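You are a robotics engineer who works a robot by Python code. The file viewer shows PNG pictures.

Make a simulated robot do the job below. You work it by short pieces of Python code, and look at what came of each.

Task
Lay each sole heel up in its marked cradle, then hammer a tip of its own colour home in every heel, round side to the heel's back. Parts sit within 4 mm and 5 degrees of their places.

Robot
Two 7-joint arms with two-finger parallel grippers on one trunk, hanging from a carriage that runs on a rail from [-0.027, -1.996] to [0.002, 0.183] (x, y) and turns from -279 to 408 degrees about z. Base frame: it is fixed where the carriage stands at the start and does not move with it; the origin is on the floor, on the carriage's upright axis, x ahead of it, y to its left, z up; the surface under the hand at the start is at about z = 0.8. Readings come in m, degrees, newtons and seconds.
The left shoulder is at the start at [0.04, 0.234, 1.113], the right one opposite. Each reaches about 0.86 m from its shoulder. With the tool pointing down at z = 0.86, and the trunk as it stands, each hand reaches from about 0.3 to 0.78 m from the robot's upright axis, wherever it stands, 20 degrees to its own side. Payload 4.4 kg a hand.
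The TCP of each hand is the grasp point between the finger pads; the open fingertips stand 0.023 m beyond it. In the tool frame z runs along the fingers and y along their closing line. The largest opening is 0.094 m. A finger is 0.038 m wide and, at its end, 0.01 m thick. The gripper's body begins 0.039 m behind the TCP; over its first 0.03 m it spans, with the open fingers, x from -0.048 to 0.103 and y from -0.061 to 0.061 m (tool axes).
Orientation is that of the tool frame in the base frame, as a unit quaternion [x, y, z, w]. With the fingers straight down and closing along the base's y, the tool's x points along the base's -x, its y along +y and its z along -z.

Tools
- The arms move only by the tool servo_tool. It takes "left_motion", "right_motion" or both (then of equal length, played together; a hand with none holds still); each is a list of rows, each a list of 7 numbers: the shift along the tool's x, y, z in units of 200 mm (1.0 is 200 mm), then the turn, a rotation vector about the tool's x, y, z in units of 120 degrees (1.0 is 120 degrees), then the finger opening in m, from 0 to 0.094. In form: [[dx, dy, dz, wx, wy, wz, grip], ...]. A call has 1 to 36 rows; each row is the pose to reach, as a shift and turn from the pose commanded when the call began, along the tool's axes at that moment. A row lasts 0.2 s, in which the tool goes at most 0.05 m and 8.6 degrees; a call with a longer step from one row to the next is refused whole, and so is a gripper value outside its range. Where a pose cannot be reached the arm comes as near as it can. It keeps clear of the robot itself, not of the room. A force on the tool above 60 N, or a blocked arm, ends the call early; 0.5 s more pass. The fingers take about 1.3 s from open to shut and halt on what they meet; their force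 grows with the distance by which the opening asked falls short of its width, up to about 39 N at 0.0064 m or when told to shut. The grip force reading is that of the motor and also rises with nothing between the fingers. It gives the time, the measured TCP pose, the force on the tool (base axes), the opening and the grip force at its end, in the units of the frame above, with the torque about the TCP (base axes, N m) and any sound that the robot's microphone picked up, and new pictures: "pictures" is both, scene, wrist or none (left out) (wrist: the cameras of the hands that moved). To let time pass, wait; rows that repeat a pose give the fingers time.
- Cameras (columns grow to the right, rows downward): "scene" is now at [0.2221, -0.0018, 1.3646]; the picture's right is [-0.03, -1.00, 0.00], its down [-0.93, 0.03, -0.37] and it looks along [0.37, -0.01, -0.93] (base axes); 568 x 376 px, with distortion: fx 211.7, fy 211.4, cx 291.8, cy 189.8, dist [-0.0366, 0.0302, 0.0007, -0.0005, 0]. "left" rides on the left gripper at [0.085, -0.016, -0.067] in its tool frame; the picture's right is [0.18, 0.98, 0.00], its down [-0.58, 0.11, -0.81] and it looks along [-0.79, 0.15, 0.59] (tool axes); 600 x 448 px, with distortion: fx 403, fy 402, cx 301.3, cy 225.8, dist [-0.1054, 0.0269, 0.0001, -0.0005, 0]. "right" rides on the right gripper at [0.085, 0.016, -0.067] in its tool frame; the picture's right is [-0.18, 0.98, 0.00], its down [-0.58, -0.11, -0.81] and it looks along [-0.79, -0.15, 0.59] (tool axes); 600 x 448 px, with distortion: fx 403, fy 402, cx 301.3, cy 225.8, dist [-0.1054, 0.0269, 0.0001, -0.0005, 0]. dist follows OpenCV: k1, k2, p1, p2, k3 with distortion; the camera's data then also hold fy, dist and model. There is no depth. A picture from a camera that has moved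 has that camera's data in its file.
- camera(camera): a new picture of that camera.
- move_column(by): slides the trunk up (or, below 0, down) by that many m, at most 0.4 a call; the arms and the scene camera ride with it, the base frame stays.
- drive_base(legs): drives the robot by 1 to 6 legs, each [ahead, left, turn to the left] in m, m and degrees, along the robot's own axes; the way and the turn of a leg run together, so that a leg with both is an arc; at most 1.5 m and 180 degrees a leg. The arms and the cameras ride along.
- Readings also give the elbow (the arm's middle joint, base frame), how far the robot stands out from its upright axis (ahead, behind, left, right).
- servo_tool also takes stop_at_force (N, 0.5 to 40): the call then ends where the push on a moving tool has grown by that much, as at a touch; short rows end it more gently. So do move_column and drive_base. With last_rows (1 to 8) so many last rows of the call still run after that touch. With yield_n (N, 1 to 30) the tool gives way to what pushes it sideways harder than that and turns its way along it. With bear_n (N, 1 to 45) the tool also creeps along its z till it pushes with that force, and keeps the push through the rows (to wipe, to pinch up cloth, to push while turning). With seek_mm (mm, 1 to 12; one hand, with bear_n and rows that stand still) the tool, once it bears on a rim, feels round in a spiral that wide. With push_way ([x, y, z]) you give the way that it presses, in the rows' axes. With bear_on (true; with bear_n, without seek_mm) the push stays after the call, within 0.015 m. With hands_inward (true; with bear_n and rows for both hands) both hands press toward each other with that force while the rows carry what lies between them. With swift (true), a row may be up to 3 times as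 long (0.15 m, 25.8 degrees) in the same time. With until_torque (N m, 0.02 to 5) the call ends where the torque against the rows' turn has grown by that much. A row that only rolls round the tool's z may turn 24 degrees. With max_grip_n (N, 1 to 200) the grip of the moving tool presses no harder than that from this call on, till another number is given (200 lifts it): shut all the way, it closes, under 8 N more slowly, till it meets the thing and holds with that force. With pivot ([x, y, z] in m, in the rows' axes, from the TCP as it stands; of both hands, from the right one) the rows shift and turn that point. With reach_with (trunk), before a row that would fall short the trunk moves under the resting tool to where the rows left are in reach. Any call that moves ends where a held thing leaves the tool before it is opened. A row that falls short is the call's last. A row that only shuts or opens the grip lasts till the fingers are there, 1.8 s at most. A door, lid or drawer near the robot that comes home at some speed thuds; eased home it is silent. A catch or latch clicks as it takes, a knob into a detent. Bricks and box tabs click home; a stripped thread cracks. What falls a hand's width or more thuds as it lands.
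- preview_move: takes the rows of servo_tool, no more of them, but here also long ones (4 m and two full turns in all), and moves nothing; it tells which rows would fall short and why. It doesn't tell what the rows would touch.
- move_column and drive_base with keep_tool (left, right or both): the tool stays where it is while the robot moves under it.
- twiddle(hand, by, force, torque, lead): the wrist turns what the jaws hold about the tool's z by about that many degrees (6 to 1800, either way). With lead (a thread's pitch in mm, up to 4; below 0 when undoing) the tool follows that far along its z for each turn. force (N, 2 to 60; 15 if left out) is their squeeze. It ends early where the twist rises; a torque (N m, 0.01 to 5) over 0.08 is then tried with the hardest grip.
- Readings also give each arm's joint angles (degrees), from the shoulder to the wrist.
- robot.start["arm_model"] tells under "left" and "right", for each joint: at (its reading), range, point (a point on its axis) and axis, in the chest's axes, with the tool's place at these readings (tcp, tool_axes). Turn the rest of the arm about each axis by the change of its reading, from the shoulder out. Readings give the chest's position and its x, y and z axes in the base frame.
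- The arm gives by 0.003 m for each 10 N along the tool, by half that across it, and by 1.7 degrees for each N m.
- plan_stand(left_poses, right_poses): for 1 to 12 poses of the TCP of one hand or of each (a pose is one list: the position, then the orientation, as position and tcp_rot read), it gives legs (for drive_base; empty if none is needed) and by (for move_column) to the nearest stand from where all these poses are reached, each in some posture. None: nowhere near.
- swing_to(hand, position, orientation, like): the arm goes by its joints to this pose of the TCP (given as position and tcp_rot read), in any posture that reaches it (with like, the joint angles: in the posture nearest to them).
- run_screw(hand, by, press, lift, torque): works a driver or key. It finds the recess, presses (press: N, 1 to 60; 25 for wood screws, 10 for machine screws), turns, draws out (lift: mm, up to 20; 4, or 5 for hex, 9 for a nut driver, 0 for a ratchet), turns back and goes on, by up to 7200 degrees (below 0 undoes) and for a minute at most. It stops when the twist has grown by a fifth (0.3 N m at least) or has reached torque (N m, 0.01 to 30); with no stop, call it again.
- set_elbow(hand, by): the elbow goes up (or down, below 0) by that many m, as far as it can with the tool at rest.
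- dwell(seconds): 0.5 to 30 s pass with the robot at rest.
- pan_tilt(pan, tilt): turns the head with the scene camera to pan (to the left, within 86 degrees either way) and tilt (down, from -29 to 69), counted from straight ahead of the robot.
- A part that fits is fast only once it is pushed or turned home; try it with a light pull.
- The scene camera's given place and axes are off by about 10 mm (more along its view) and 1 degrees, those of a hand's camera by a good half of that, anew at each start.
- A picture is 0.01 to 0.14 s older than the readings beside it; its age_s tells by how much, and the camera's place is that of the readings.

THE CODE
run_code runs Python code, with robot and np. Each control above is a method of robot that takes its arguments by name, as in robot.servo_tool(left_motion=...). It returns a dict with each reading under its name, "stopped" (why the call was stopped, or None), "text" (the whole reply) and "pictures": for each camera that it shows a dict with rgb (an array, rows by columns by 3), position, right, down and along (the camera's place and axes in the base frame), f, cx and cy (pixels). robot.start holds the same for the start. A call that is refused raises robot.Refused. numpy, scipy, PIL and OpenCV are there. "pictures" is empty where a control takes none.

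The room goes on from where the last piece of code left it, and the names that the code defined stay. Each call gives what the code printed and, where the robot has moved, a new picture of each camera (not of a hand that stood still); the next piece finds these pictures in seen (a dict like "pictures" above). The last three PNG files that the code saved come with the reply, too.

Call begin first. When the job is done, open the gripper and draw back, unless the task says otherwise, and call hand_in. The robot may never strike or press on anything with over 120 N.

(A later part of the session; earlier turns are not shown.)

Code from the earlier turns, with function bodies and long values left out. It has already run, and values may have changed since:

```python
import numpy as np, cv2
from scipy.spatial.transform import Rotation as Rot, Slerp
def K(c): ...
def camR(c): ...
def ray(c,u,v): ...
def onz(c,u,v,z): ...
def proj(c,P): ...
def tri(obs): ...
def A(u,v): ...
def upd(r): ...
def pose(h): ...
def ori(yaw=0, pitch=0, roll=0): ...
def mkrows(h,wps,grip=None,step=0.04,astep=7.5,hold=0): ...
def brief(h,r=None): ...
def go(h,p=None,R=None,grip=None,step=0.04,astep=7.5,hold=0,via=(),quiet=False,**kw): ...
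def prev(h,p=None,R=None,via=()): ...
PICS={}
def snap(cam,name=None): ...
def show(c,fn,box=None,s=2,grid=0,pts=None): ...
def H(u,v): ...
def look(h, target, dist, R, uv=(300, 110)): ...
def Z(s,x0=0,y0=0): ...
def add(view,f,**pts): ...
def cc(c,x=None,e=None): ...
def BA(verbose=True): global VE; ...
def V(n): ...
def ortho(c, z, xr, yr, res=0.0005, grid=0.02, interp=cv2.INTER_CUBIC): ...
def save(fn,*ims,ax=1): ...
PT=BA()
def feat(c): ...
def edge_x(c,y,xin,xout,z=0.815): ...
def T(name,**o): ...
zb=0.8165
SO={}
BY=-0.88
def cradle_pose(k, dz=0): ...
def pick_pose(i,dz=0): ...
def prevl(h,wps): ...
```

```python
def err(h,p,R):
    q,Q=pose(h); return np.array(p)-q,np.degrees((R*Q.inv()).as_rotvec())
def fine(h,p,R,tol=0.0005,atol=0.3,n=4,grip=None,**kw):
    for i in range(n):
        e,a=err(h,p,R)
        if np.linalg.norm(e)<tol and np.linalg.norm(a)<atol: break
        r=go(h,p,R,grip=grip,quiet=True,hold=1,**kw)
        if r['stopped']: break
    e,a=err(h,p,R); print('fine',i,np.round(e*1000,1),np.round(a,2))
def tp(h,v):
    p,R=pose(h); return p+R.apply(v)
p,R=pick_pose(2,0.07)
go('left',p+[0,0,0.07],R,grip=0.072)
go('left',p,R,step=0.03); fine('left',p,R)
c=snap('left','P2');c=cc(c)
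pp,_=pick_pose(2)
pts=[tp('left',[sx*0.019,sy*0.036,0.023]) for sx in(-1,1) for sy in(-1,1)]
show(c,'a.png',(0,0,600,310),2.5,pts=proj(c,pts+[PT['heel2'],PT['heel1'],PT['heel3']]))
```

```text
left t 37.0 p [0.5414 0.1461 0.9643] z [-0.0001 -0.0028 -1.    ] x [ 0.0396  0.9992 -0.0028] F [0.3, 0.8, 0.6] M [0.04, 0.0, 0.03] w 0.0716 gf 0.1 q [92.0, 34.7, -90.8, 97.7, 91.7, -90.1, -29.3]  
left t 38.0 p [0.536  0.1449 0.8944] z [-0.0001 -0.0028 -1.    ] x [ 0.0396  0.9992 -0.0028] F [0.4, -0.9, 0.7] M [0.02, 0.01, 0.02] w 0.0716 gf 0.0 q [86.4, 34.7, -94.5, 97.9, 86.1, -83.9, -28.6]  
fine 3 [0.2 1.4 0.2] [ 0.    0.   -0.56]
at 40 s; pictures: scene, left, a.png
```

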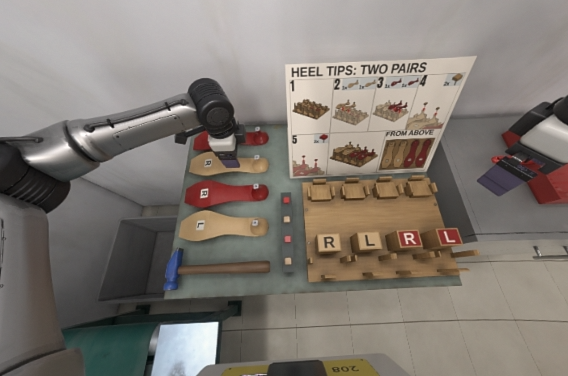

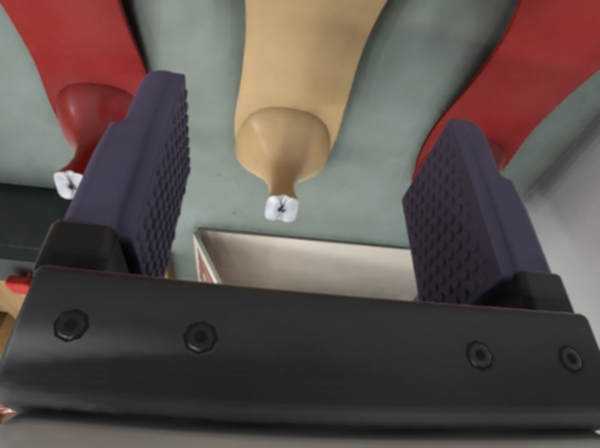

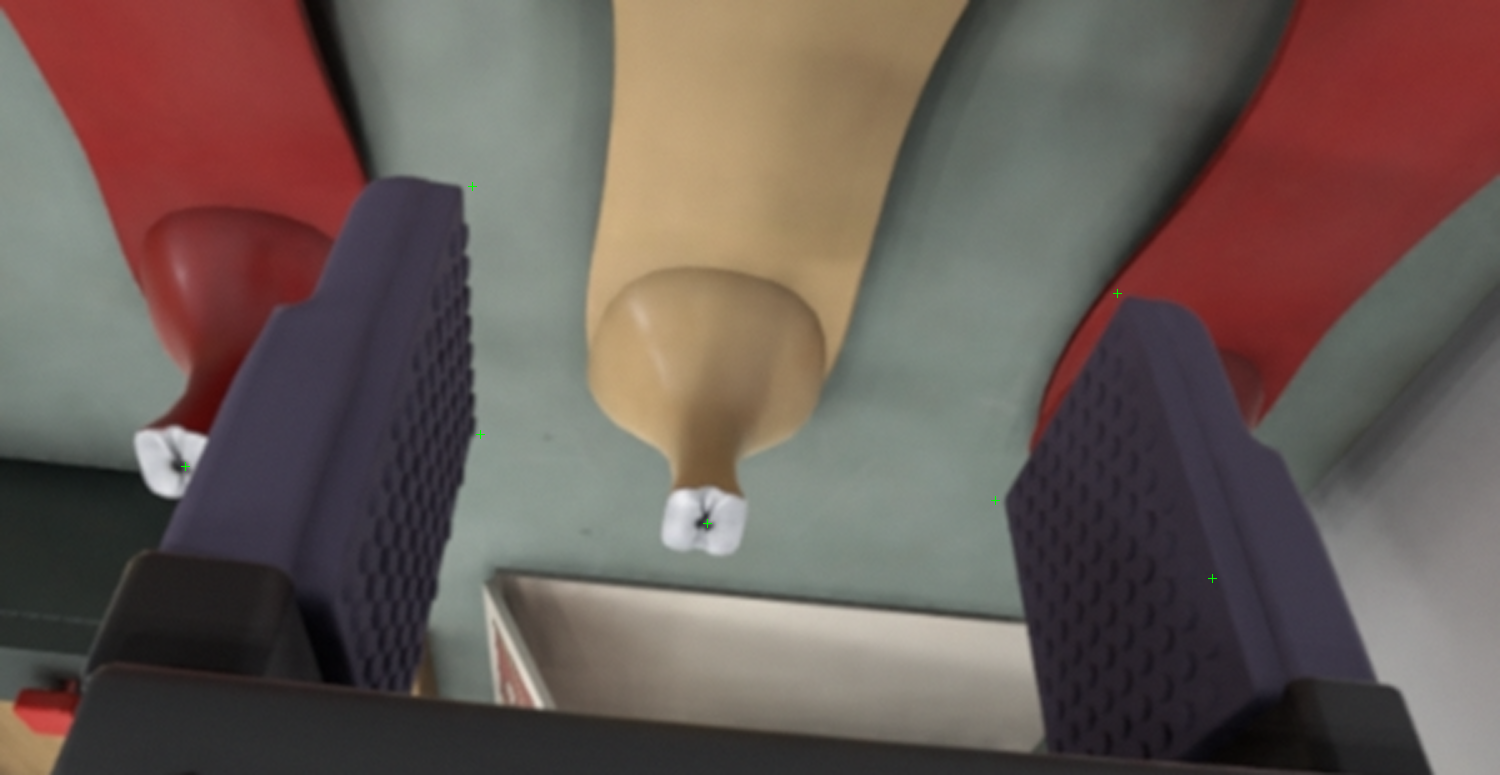

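```python
p,R=pick_pose(2)
go('left',p+[0,0,0.012],R,step=0.015,hold=1)
print(err('left',p+[0,0,0.012],R))
go('left',p+[0,0,0.012],R,hold=1);print(err('left',p+[0,0,0.012],R))
r=go('left',p+[0,0,-0.005],R,step=0.0015,stop_at_force=3)
print(r['text'])
```

```text
left t 41.5 p [0.541  0.1447 0.8373] z [ 0.0014  0.0014 -1.    ] x [0.0396 0.9992 0.0014] F [-0.1, -0.5, -0.2] M [-0.01, -0.04, 0.01] w 0.0716 gf 0.1 q [81.1, 33.5, -96.1, 94.8, 81.5, -79.8, -29.7]  
(array([-0.002 ,  0.0005,  0.0002]), array([-0.0795,  0.0826,  0.086 ]))
left t 42.0 p [0.5391 0.1453 0.8376] z [ 0.0028 -0.0001 -1.    ] x [0.0396 0.9992 0.0001] F [-0.4, 0.3, -0.2] M [0.02, 0.01, -0.02] w 0.0716 gf 0.1 q [81.1, 33.6, -96.1, 95.3, 81.4, -79.8, -29.2]  
(array([-0.0001, -0.0001, -0.0001]), array([0.0031, 0.162 , 0.086 ]))
left t 45.2 p [0.5388 0.1438 0.822 ] z [ 0.0014 -0.0014 -1.    ] x [ 0.0368  0.9993 -0.0014] F [0.2, 0.1, 0.1] M [0.01, 0.03, 0.05] w 0.0716 gf 0.1 q [81.0, 33.1, -97.8, 94.5, 81.3, -78.1, -29.3] STOP stopped in row 12 (left hand): the force on the tool changed by as much as was asked; the commanded pose now lies on the row's line, as far along as the tool got
time: 45.2
left_position: [0.5388, 0.1438, 0.822]
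left_tcp_rot: [0.72, 0.694, 0.0, 0.001]
left_ft_force: [0.2, 0.1, 0.1]
left_moment: [0.01, 0.03, 0.05]
left_grip_width: 0.0716
left_grip_force: 0.1
left_joint angles: [81.0, 33.1, -97.8, 94.5, 81.3, -78.1, -29.3]
left_elbow: [0.3653, 0.4153, 1.0547]
right_position: [0.3587, -0.3816, 1.0788]
right_tcp_rot: [-0.256, 0.963, -0.023, -0.083]
right_ft_force: [0.2, -0.4, -0.3]
right_moment: [-0.01, 0.01, 0.01]
right_grip_width: 0.0939
right_grip_force: 0.2
right_joint angles: [101.6, 75.0, -80.1, 123.4, 108.3, -115.0, 22.2]
right_elbow: [0.1603, -0.5866, 1.145]
left joints allow a turn about the tool's z of: [140.0, -200.0]
trunk travel left (down, up): [-0.25, 0.52]
robot x, y, heading: [0.0013, -0.0023, -0.1]
stands out: [0.59, 0.094, 0.486, 0.661]
chest position: [-0.0001, 0.0006, 1.1134]
chest axes: [[1.0, 0.0, 0.0], [0.0, 1.0, 0.0], [0.0, 0.0, 1.0]]
head pan, tilt: [-1.7, 68.3]
stopped in row 12 (left hand): the force on the tool changed by as much as was asked; the commanded pose now lies on the row's line, as far along as the tool got
at 45 s; pictures: scene, left
```

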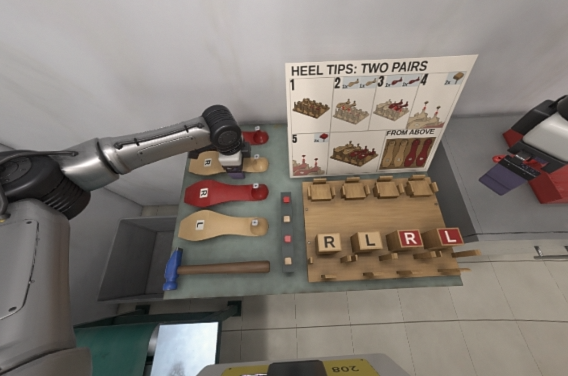

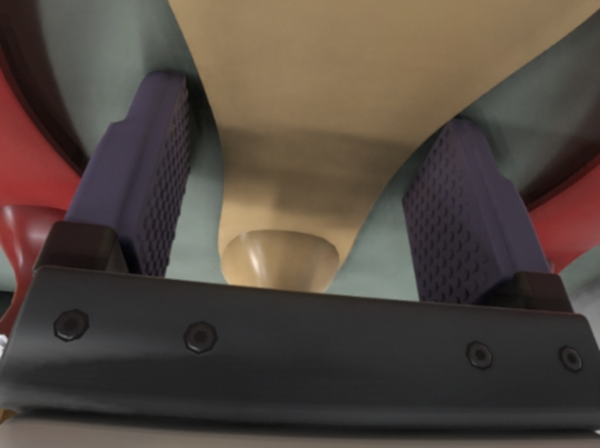

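```python
p,R=pick_pose(2); p[2]=0.8235
fine('left',p,R,n=2)
r=go('left',p,R,grip=0.040,hold=3,max_grip_n=25)
G2=pose('left')
r=go('left',p+[0,0,0.03],R,step=0.01,hold=1)
c=cc(snap('left','G2'))
```

```text
fine 1 [ 0.3 -0.7 -0.4] [-0.08 -0.08  0.09]
left t 47.4 p [0.5373 0.1445 0.8232] z [ 0.  0. -1.] x [0.0368 0.9993 0.    ] F [0.0, 0.1, 0.1] M [-0.04, 0.06, 0.01] w 0.0503 gf 22.9 q [81.0, 33.1, -97.7, 94.6, 81.3, -78.1, -29.3]  
left t 48.8 p [0.5408 0.1462 0.8555] z [ 0.  0. -1.] x [0.0368 0.9993 0.    ] F [-0.5, 0.0, -0.8] M [0.01, 0.0, 0.01] w 0.0498 gf 21.1 q [83.4, 33.8, -96.0, 95.7, 83.5, -80.9, -29.4]
at 49 s; pictures: scene, left
```

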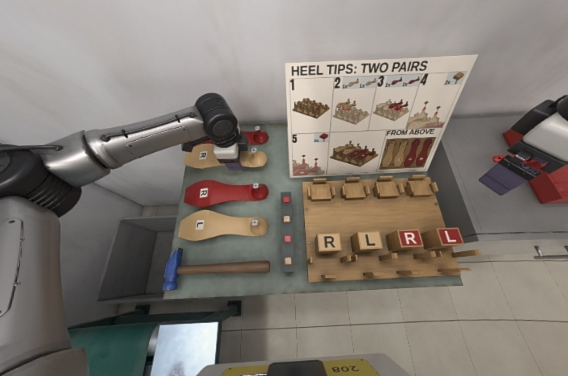

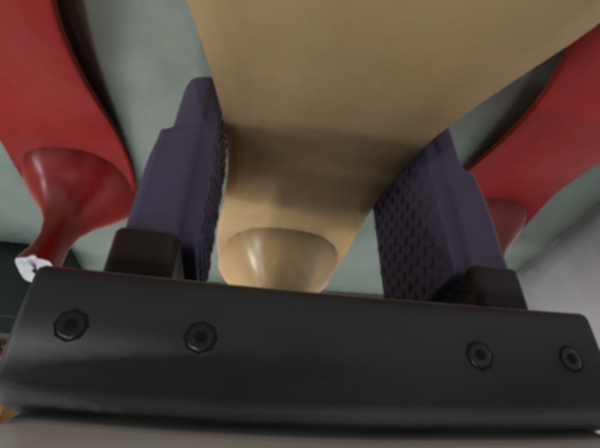

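```python
def place_pose(k,G,i,dz=0):
    # keep the sole-to-hand relation measured at the grasp
    p0,R0=pick_pose(i); p0=p0.copy(); p0[2]=0.8245
    pc,Rc=cradle_pose(k)
    return pc+Rc.apply(R0.inv().apply(G[0]-p0))+[0,0,dz],Rc*R0.inv()*G[1]
p,R=pose('left')
go('left',[0.42,0.146,0.99],R,via=[([p[0],p[1],0.97],R)],step=0.03)
pc,Rc=place_pose(1,G2,2); print(pc)
go('left',pc+[0,0,0.11],Rc,step=0.03,astep=6)
go('left',pc+[0,0,0.035],Rc,step=0.02,hold=1); fine('left',pc+[0,0,0.035],Rc,n=2)
R=ori(75,0);p=look('right',[0.33,-0.09,0.88],0.30,R,(300,150));print(p);prev('right',p,R)
```

```text
left t 51.1 p [0.4223 0.148  0.9868] z [ 0.0028 -0.0001 -1.    ] x [0.0368 0.9993 0.0001] F [0.1, -0.1, -1.0] M [-0.02, -0.01, 0.03] w 0.0498 gf 20.8 q [95.7, 42.4, -90.1, 122.6, 95.6, -90.9, -11.9]  
[ 0.3698 -0.0916  0.8695]
left t 54.7 p [ 0.3667 -0.0938  0.9816] z [-0.2049 -0.0045 -0.9788] x [-0.9787  0.0145  0.2048] F [-0.6, 0.6, -0.7] M [-0.01, -0.01, 0.01] w 0.0498 gf 21.1 q [97.7, 4.5, -93.0, 102.6, 108.8, -84.4, 95.9]  
left t 55.8 p [ 0.3693 -0.0899  0.9031] z [-0.2048  0.0034 -0.9788] x [-0.9787  0.0137  0.2048] F [0.7, 0.8, -0.3] M [0.02, -0.03, 0.0] w 0.0498 gf 21.5 q [91.2, 4.5, -98.8, 102.4, 101.2, -80.1, 95.2]  
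fine 1 [-0.3  1.2 -0.7] [-0.03 -0.13 -0.11]
[ 0.2784 -0.1973  1.0338]
right hand would fall short: row 5, 6 (row 5: joint 4 at its end (1 is at the shoulder); short by 0.017 m and 4.0 degrees; the last pose is in reach with the trunk moved by -0.1 m; with reach_with the robot looks for a place from which the rows are in reach)
at 57 s; pictures: scene, left
```

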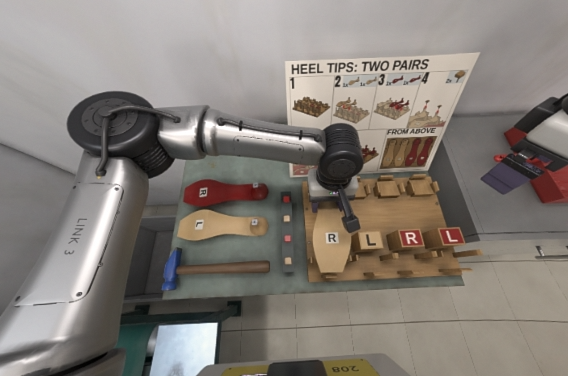

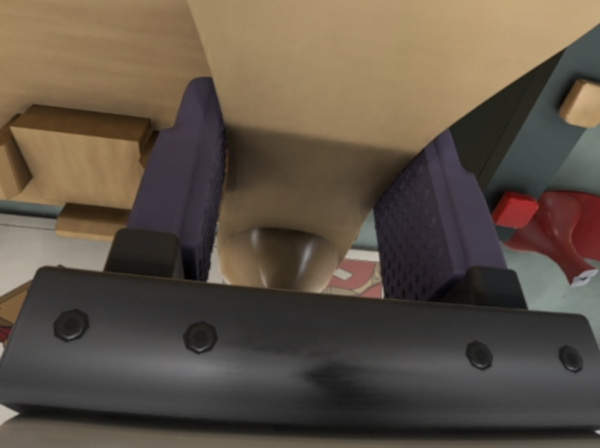

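```python
for R,d in [(ori(90,10),0.32),(ori(100,5),0.33),(ori(90,15),0.35)]:
    p=look('right',[0.34,-0.09,0.88],d,R,(300,150));print(p);r=prev('right',p,R)
    if 'every row' in r['text']:
        go('right',p,R);break
c=cc(snap('right','V1'))
show(c,'a.png',(0,0,600,310),2.5)
show(snap('scene'),'b.png',(280,150,400,300),7)
```

```text
[ 0.3154 -0.2476  1.0232]
every row is in reach
right t 59.1 p [ 0.3169 -0.247   1.0237] z [-0.0027  0.1719 -0.9851] x [-0.0017 -0.9851 -0.1719] F [-1.0, -0.4, -0.5] M [-0.02, 0.02, 0.0] w 0.0939 gf 0.1 q [92.7, 69.6, -77.0, 142.3, 106.0, -89.2, -15.9]
at 59 s; pictures: scene, right, a.png, b.png
```

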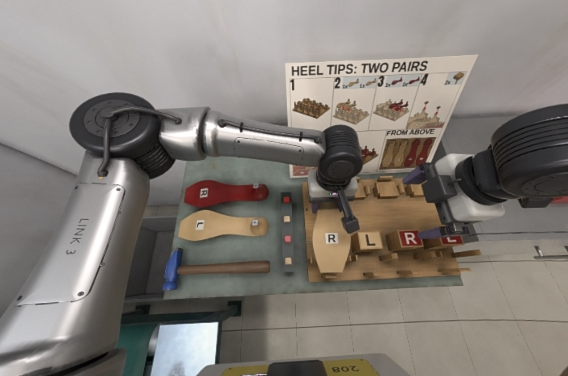

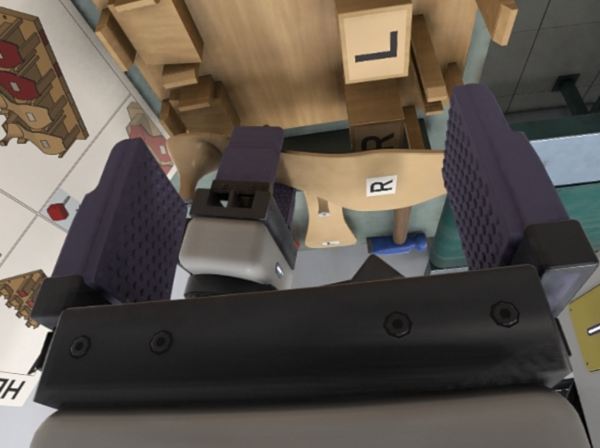

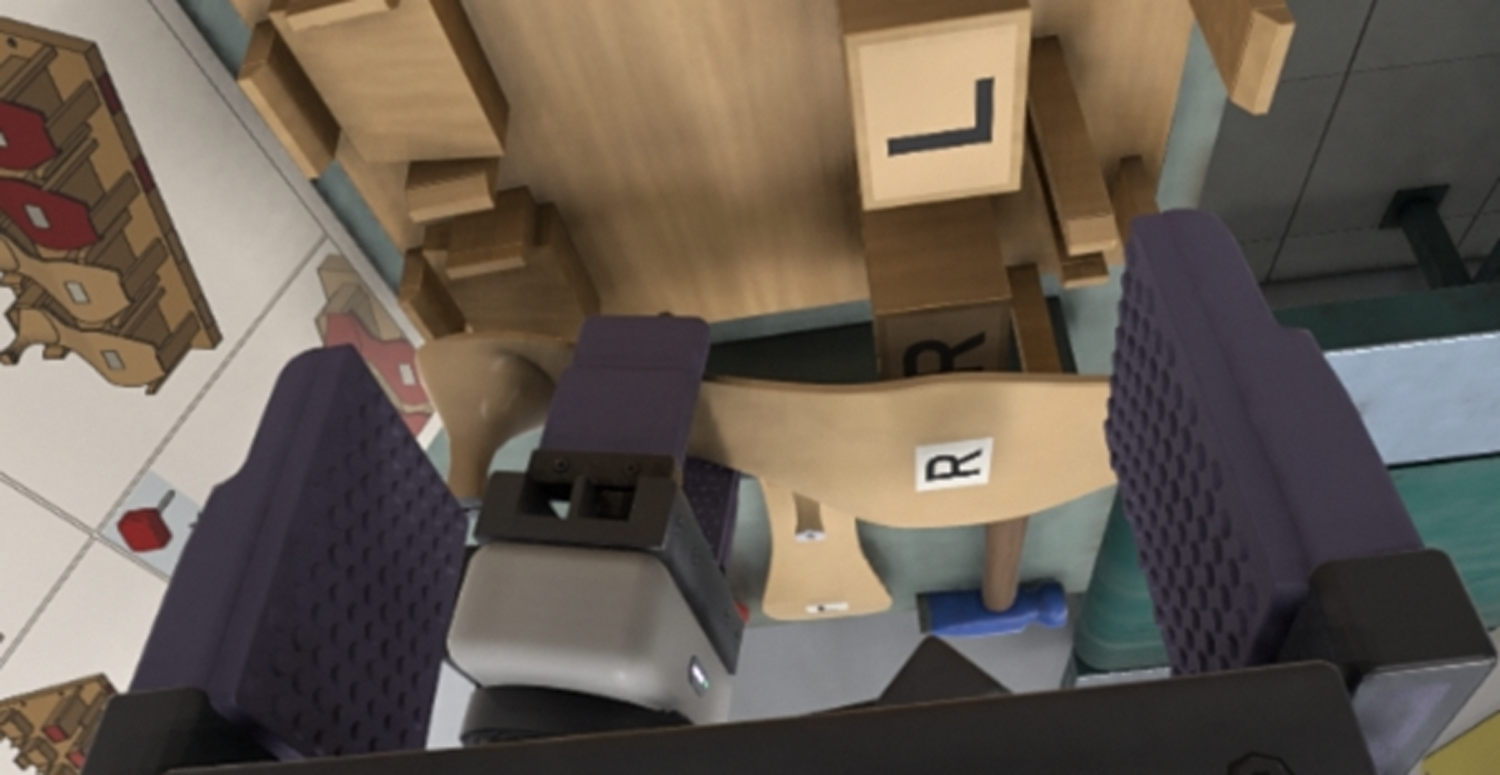

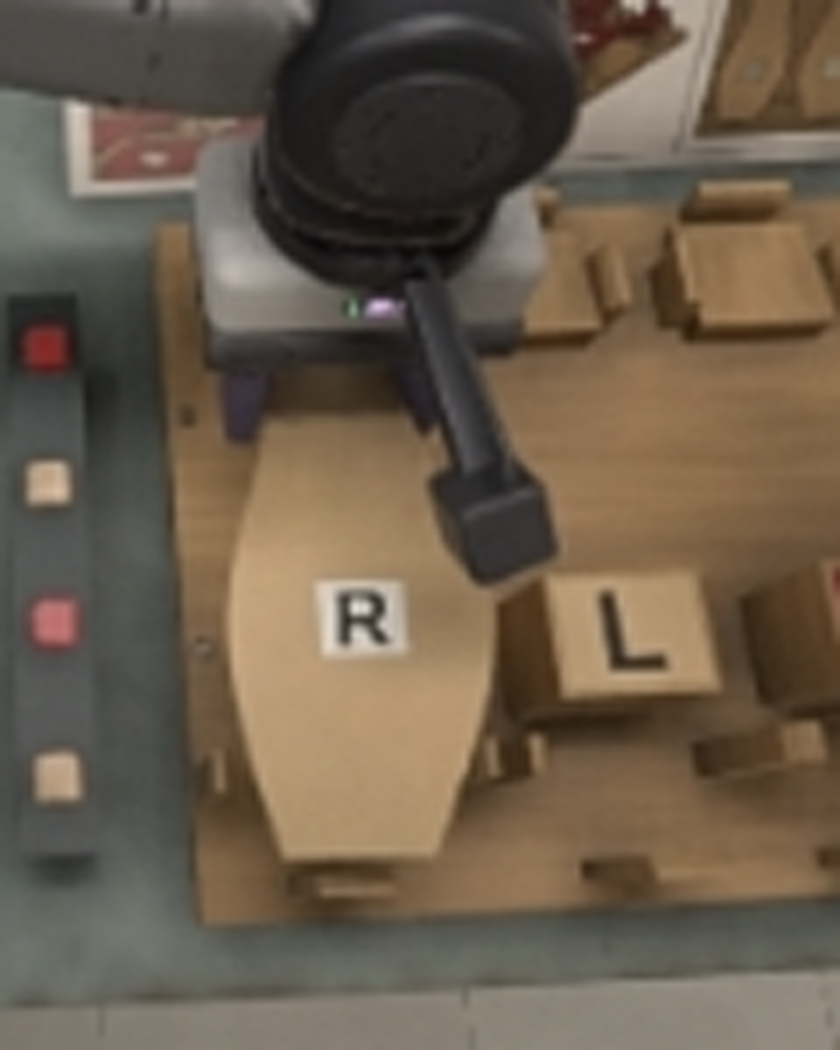

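```python
def carry(P,G,h='left'):
    p,R=pose(h); return p+R.apply(G[1].inv().apply(np.array(P)-G[0]))
names=['l2a','l2b','l2c','l2d','toe2a','toe2b']
P=carry([PT[n] for n in names],G2);print(P)
s=cc(snap('scene','Sx'));f7=Z(7,280,150)
for n,uv,us in zip(names,[(919,490),(989,484),(993,438),(915,445)],[(402,580),(408,654),(321,658),(316,581)]):
    pass
print('V1 pred',(proj(c,P)+.5)*2.5-.5); print('scene pred',(proj(s,P)-[280,150]+.5)*7-.5)
print('B2',(proj(s,[PT['B2FR'],PT['B2NR'],PT['B2NL'],PT['scA']])-[280,150]+.5)*7-.5, (proj(c,[PT['B2FR'],PT['B2NR'],PT['B2NL'],PT['B2FL']])+.5)*2.5-.5)
```

```text
[[ 0.2918 -0.1042  0.926 ]
 [ 0.2696 -0.1043  0.9259]
 [ 0.2691 -0.0782  0.9253]
 [ 0.2919 -0.0785  0.9264]
 [ 0.2119 -0.1066  0.9175]
 [ 0.2135 -0.0641  0.9198]]
V1 pred [[ 909.9196  441.1197]
 [ 988.2076  430.0884]
 [ 987.4751  474.8029]
 [ 913.8051  486.6273]
 [1188.3997  374.4172]
 [1158.9224  459.9666]]
scene pred [[416.1027 580.4565]
 [426.557  654.6709]
 [339.7833 661.6189]
 [332.5976 585.0525]
 [455.5146 859.3522]
 [310.8914 862.5362]]
B2 [[696.84   569.44  ]
 [723.8395 688.8624]
 [564.8834 697.2476]
 [187.9902 417.5035]] [[ 839.5566   35.9433]
 [1021.5908    7.5624]
 [1011.7242  188.5696]
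 [ 857.9455  207.5025]]
at 59 s; pictures: none, as the robot has not moved
```

```python
G2c=(G2[0],Rot.from_euler('z',2.2,degrees=True)*G2[1])
pc,Rc=place_pose(1,G2c,2)
go('left',pc+[0,0,0.022],Rc,step=0.01,hold=1); fine('left',pc+[0,0,0.022],Rc,n=3)
P=carry([PT[n] for n in names],G2c);print(P)
s=cc(snap('scene','Sx'))
show(s,'b.png',(290,200,400,300),9,pts=proj(s,list(P)+[PT['B2FR'],PT['B2NR'],PT['B2NL'],PT['scB']]))
c=cc(snap('right','V1'))
show(c,'a.png',(130,50,480,230),4,pts=proj(c,list(P)+[PT['B2FR'],PT['B2NR'],PT['B2NL'],PT['B2FL']]))
```

```text
left t 60.0 p [ 0.3709 -0.0912  0.8906] z [-0.2049  0.0119 -0.9787] x [-0.9786 -0.0213  0.2047] F [0.4, -0.2, -0.7] M [0.0, 0.01, -0.03] w 0.0498 gf 21.3 q [89.9, 3.9, -100.1, 101.2, 99.9, -79.5, 96.6]  
fine 2 [ 0.1 -0.1 -0.4] [ 0.07 -0.02 -0.22]
[[ 0.2917 -0.1031  0.9125]
 [ 0.2694 -0.1033  0.9123]
 [ 0.2689 -0.0771  0.9117]
 [ 0.2916 -0.0774  0.9127]
 [ 0.2117 -0.1057  0.904 ]
 [ 0.2133 -0.0632  0.9061]]
at 62 s; pictures: scene, left, b.png, a.png
```

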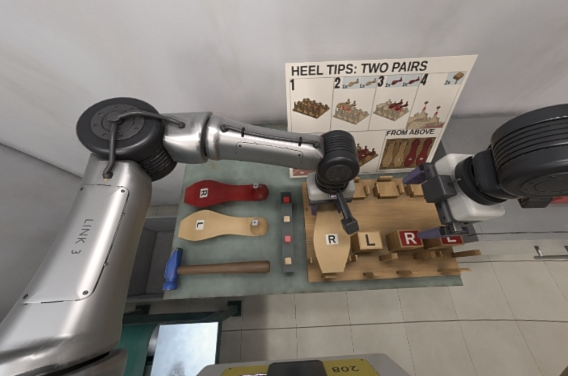

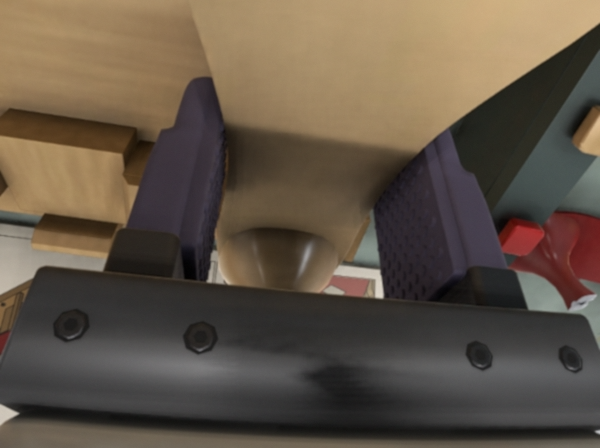

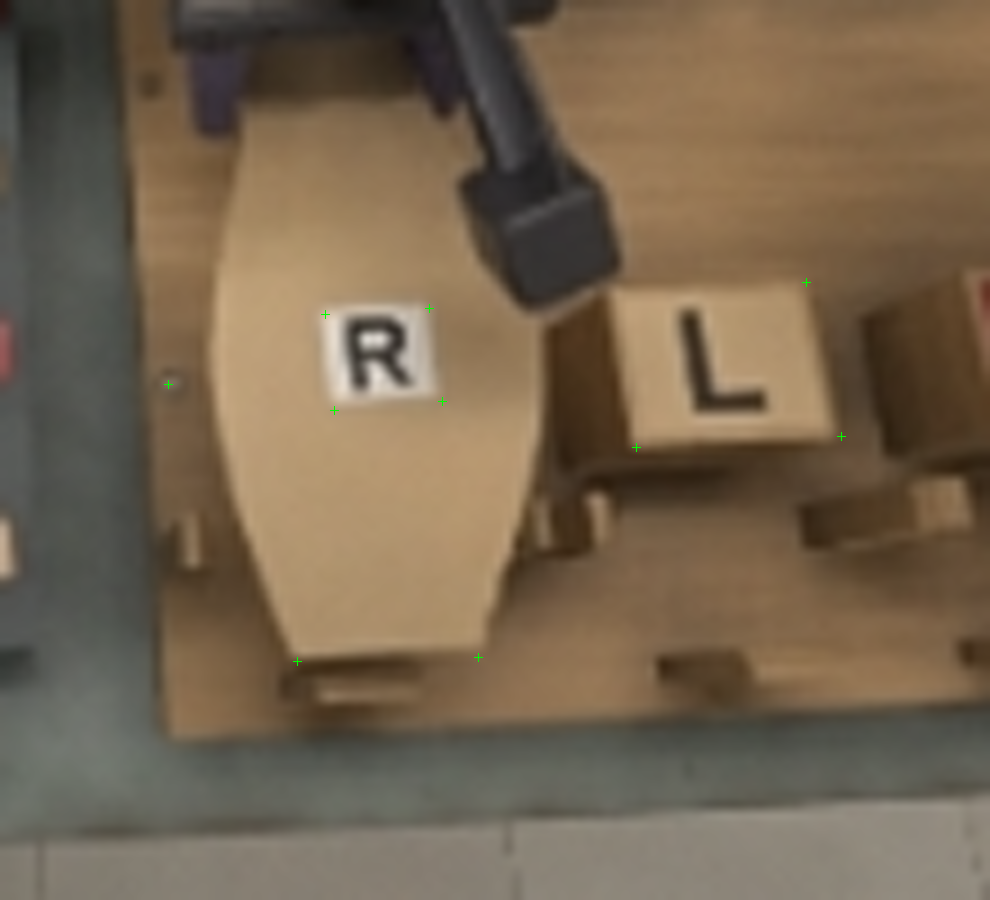

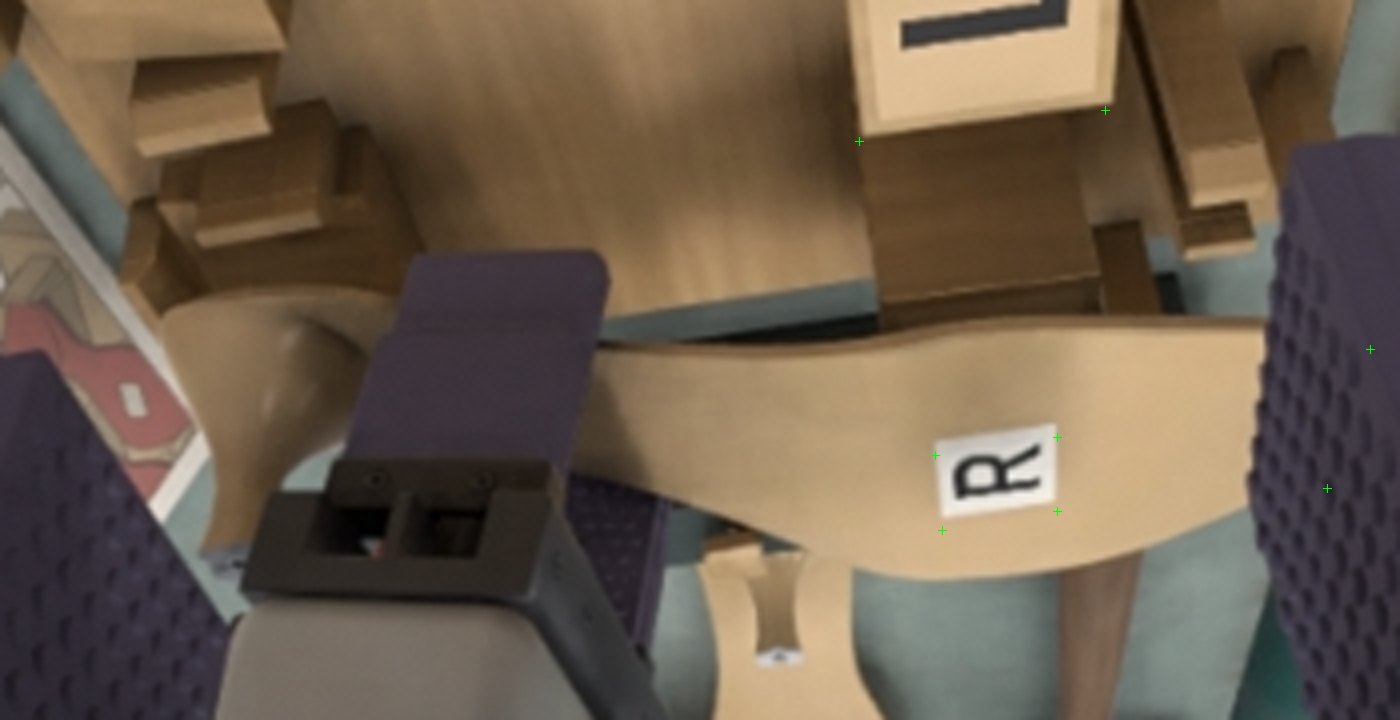

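```python
pc=pc+[-0.0007,0.0005,0]
r=go('left',pc+[0,0,-0.005],Rc,step=0.002,stop_at_force=2.5)
print(pose('left')[0]-pc)
s=cc(snap('scene','Sx'))
show(s,'b.png',(290,200,400,300),9)
c=cc(snap('right','V1'))
show(c,'a.png',(130,50,480,230),4)
```

```text
left t 64.8 p [ 0.3707 -0.0927  0.8681] z [-0.1971  0.0022 -0.9804] x [-0.9802 -0.0183  0.197 ] F [0.2, -0.2, 0.6] M [0.01, 0.03, 0.03] w 0.0497 gf 20.9 q [87.8, 3.7, -101.6, 100.9, 97.1, -77.7, 96.6] STOP stopped in row 13 (left hand): the force on the tool changed by as much as was asked; the commanded pose now lies on the row's line, as far along as the tool got
[ 0.0016 -0.0016 -0.0014]
at 65 s; pictures: scene, left, b.png, a.png
```

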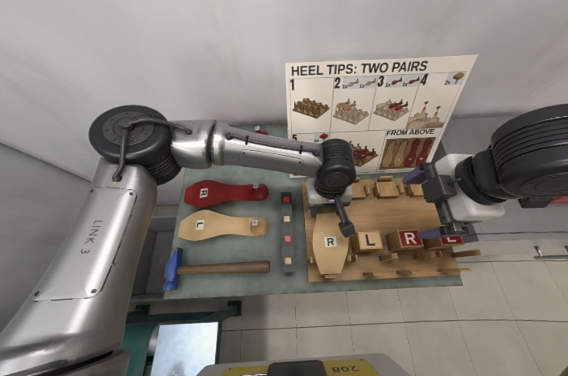

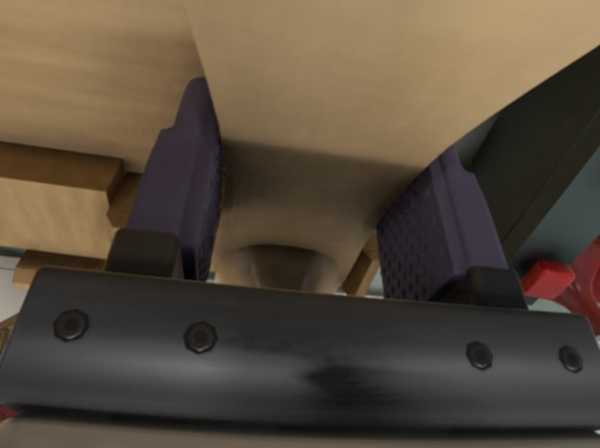

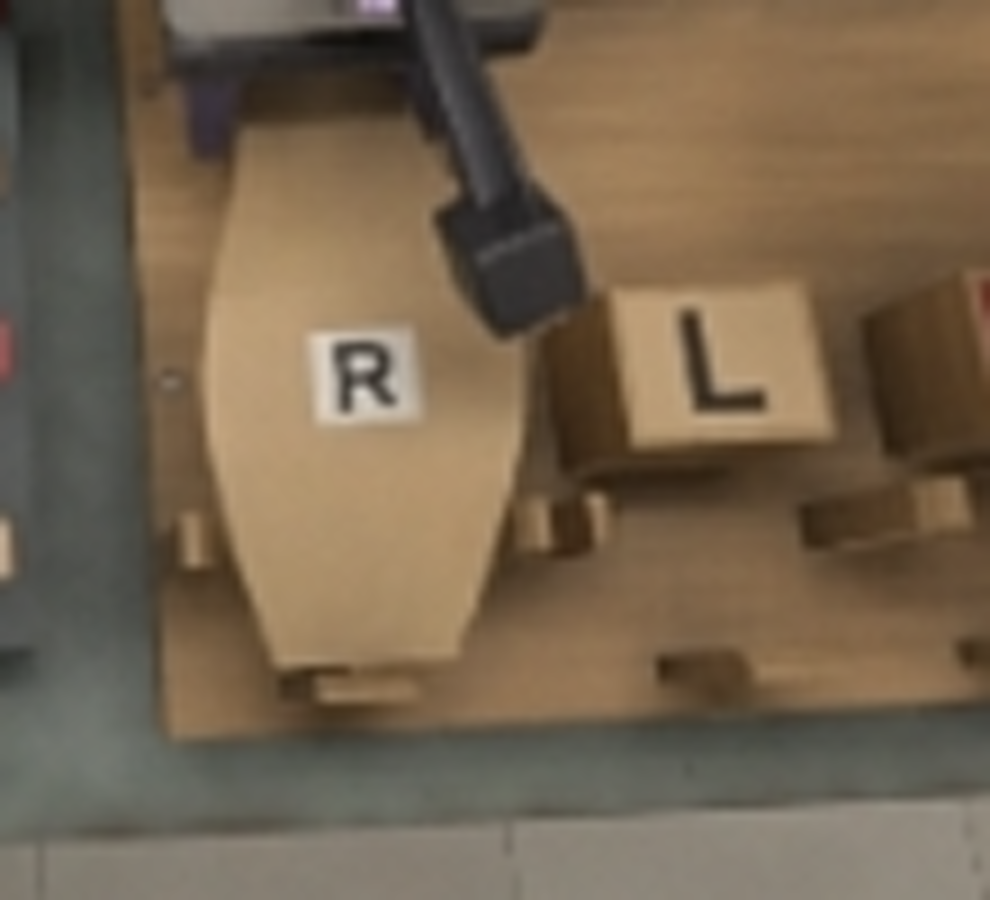

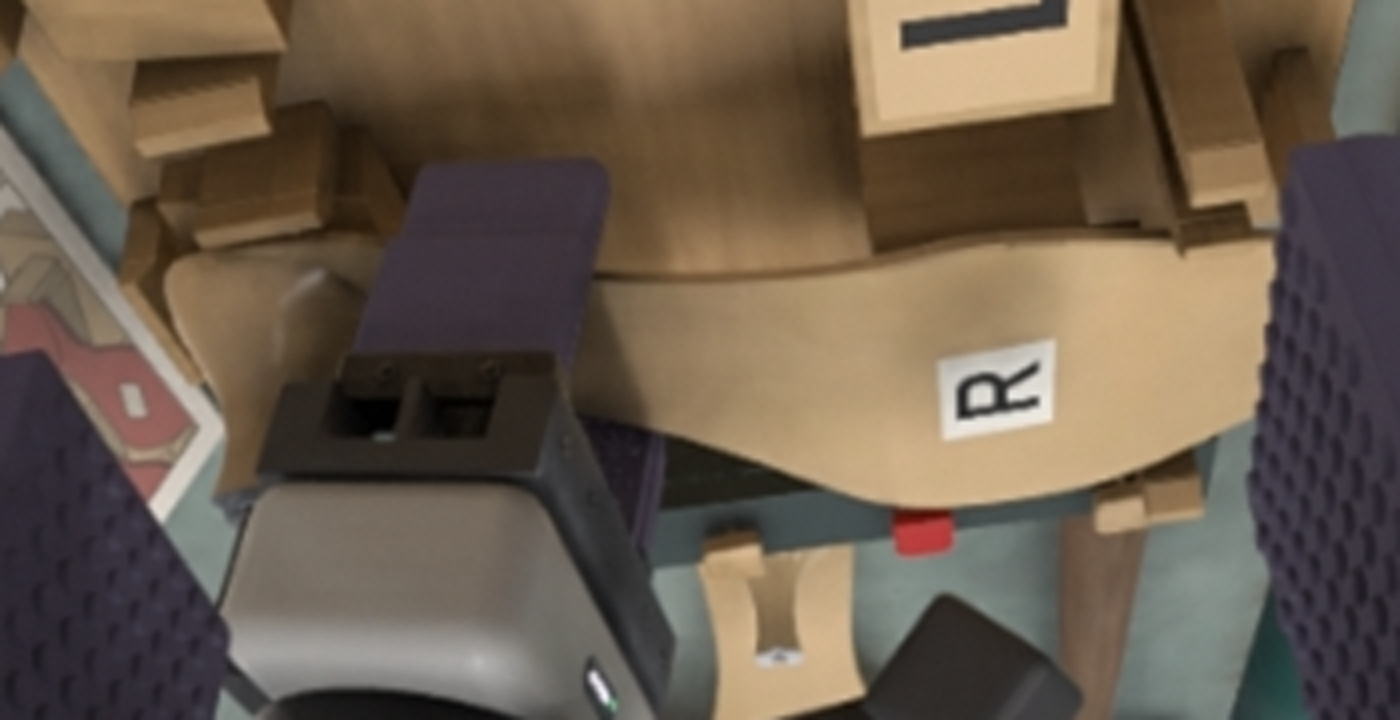

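```python
p,R=pose('left')
go('left',p,R,grip=0.068,hold=3)
c=cc(snap('right','V1'))
show(c,'a.png',(130,50,480,230),4)
go('left',p+R.apply([0,0,-0.08]),R,step=0.02,hold=1)
c=cc(snap('left','W1'));show(c,'b.png',(100,0,500,300),3.5,20)
```

```text
left t 66.1 p [ 0.3713 -0.092   0.8684] z [-0.1971  0.0022 -0.9804] x [-0.9802 -0.0183  0.197 ] F [-0.4, -0.2, -0.1] M [-0.02, -0.01, -0.01] w 0.0676 gf 0.1 q [87.8, 3.7, -101.6, 100.8, 97.2, -77.8, 96.5]  
left t 67.4 p [ 0.3866 -0.0942  0.9455] z [-0.1971  0.0022 -0.9804] x [-0.9802 -0.0183  0.197 ] F [0.9, -0.3, -0.4] M [0.02, 0.0, 0.01] w 0.0676 gf 0.0 q [93.5, 4.3, -94.9, 99.6, 104.2, -84.0, 95.0]
at 67 s; pictures: scene, left, a.png, b.png
```

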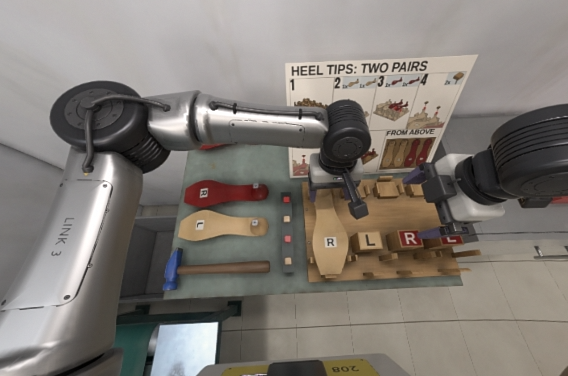

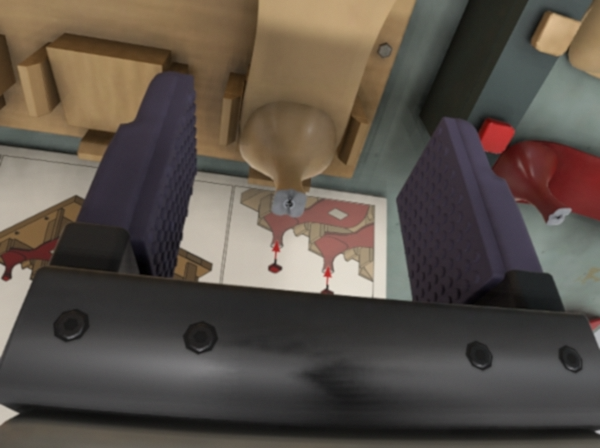

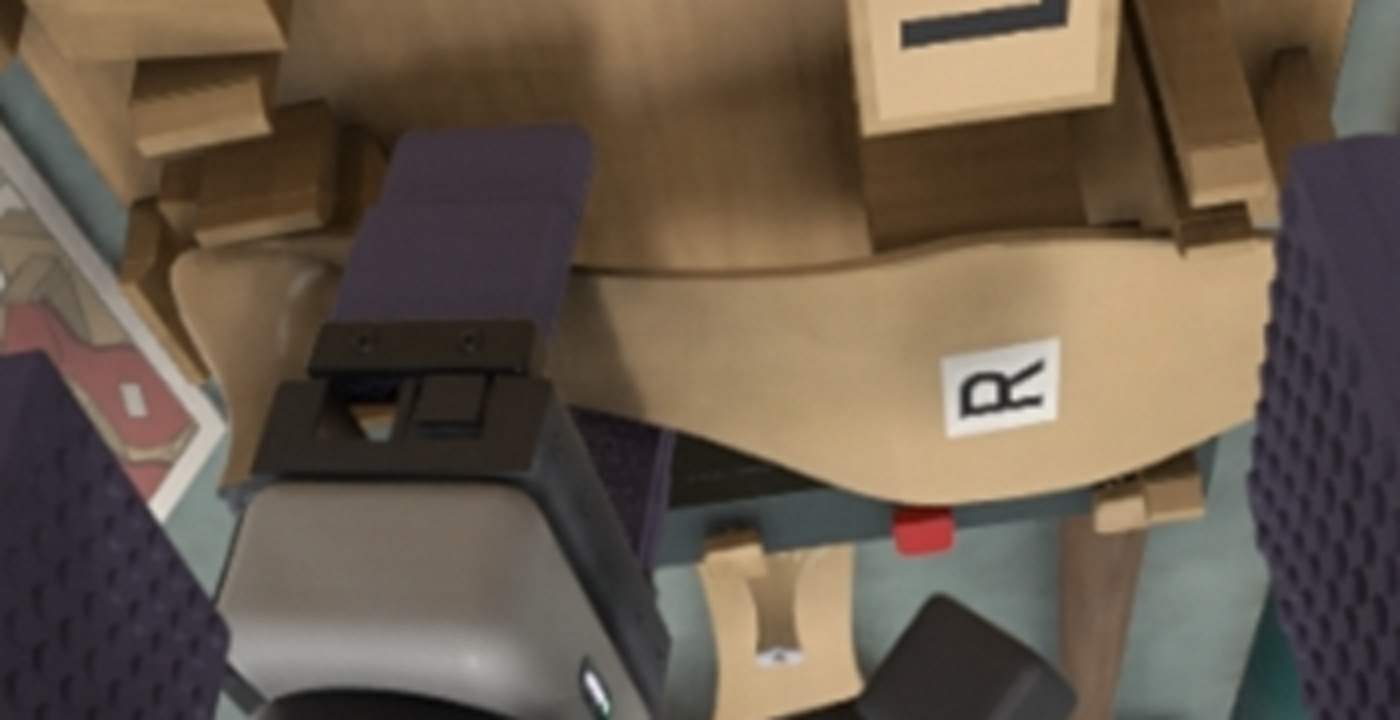

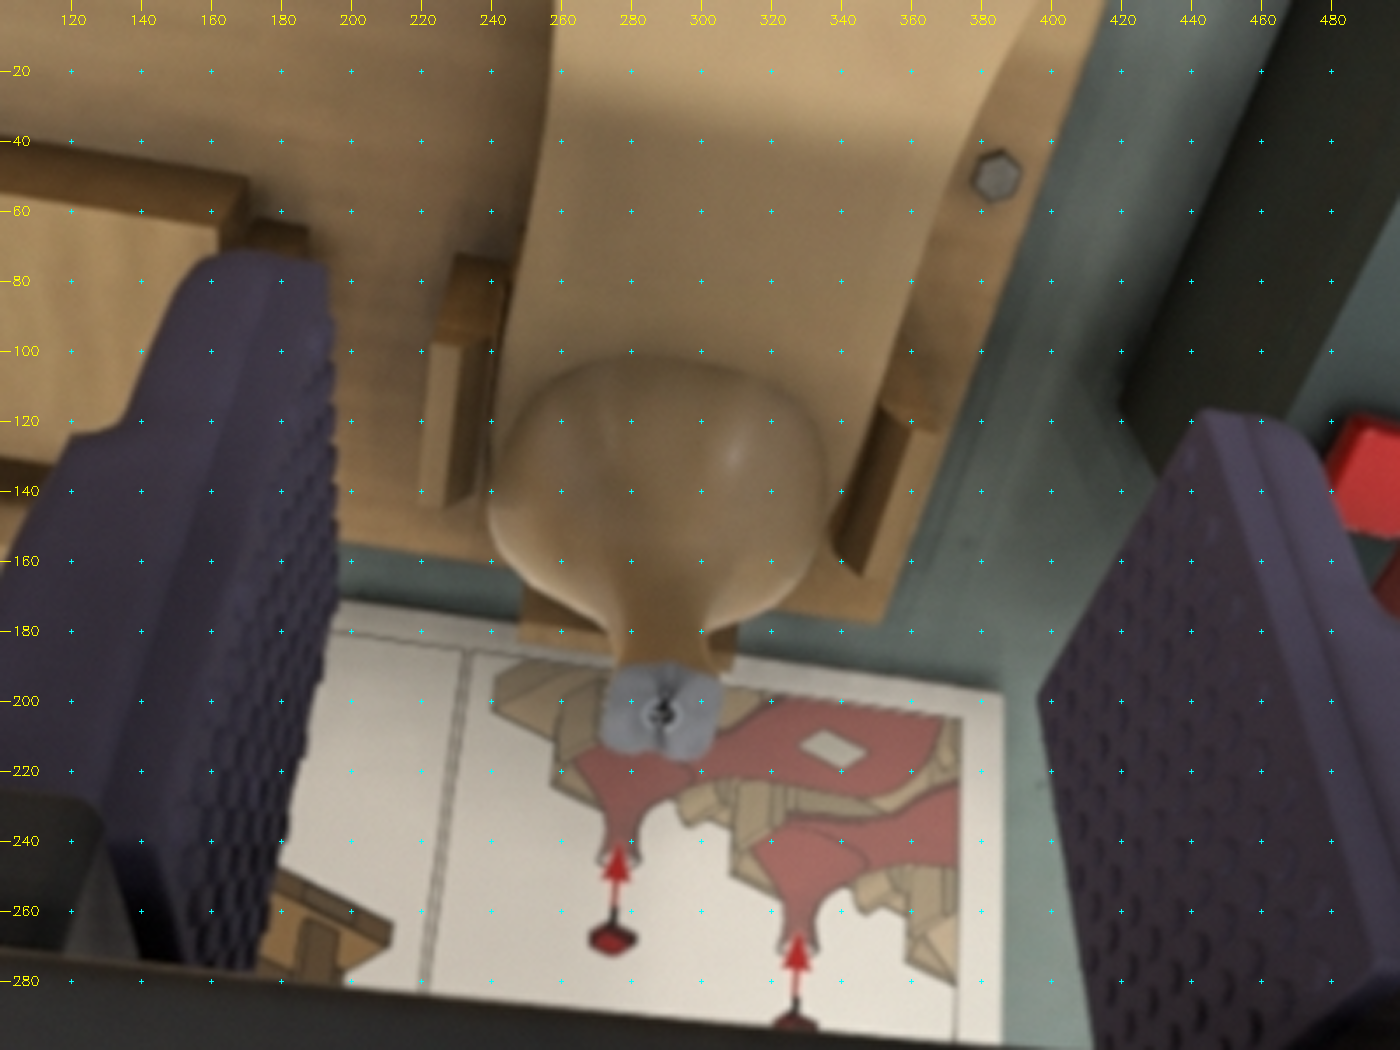

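```python
R=ori(-90,15);p=look('left',[0.41,-0.09,0.86],0.22,R,(300,150));print(p);r=prev('left',p,R,via=[([0.39,-0.05,0.99],ori(-30,0))])
go('left',p,R,grip=0.094,via=[([0.39,-0.05,0.99],ori(-30,0))])
c=cc(snap('left','W2'));show(c,'b.png',(130,0,480,300),4,20)
c=cc(snap('right','V1'))
show(c,'a.png',(130,50,480,230),4,20)
```

```text
[ 0.3988 -0.0034  0.9357]
every row is in reach
left t 70.6 p [ 0.3978 -0.0026  0.938 ] z [-0.0052 -0.2608 -0.9654] x [-0.0035  0.9654 -0.2607] F [0.8, -0.3, -0.3] M [0.02, 0.01, -0.03] w 0.0935 gf 0.1 q [87.7, 25.3, -92.0, 119.6, 85.9, -73.3, 4.6]
at 71 s; pictures: scene, left, b.png, a.png
```

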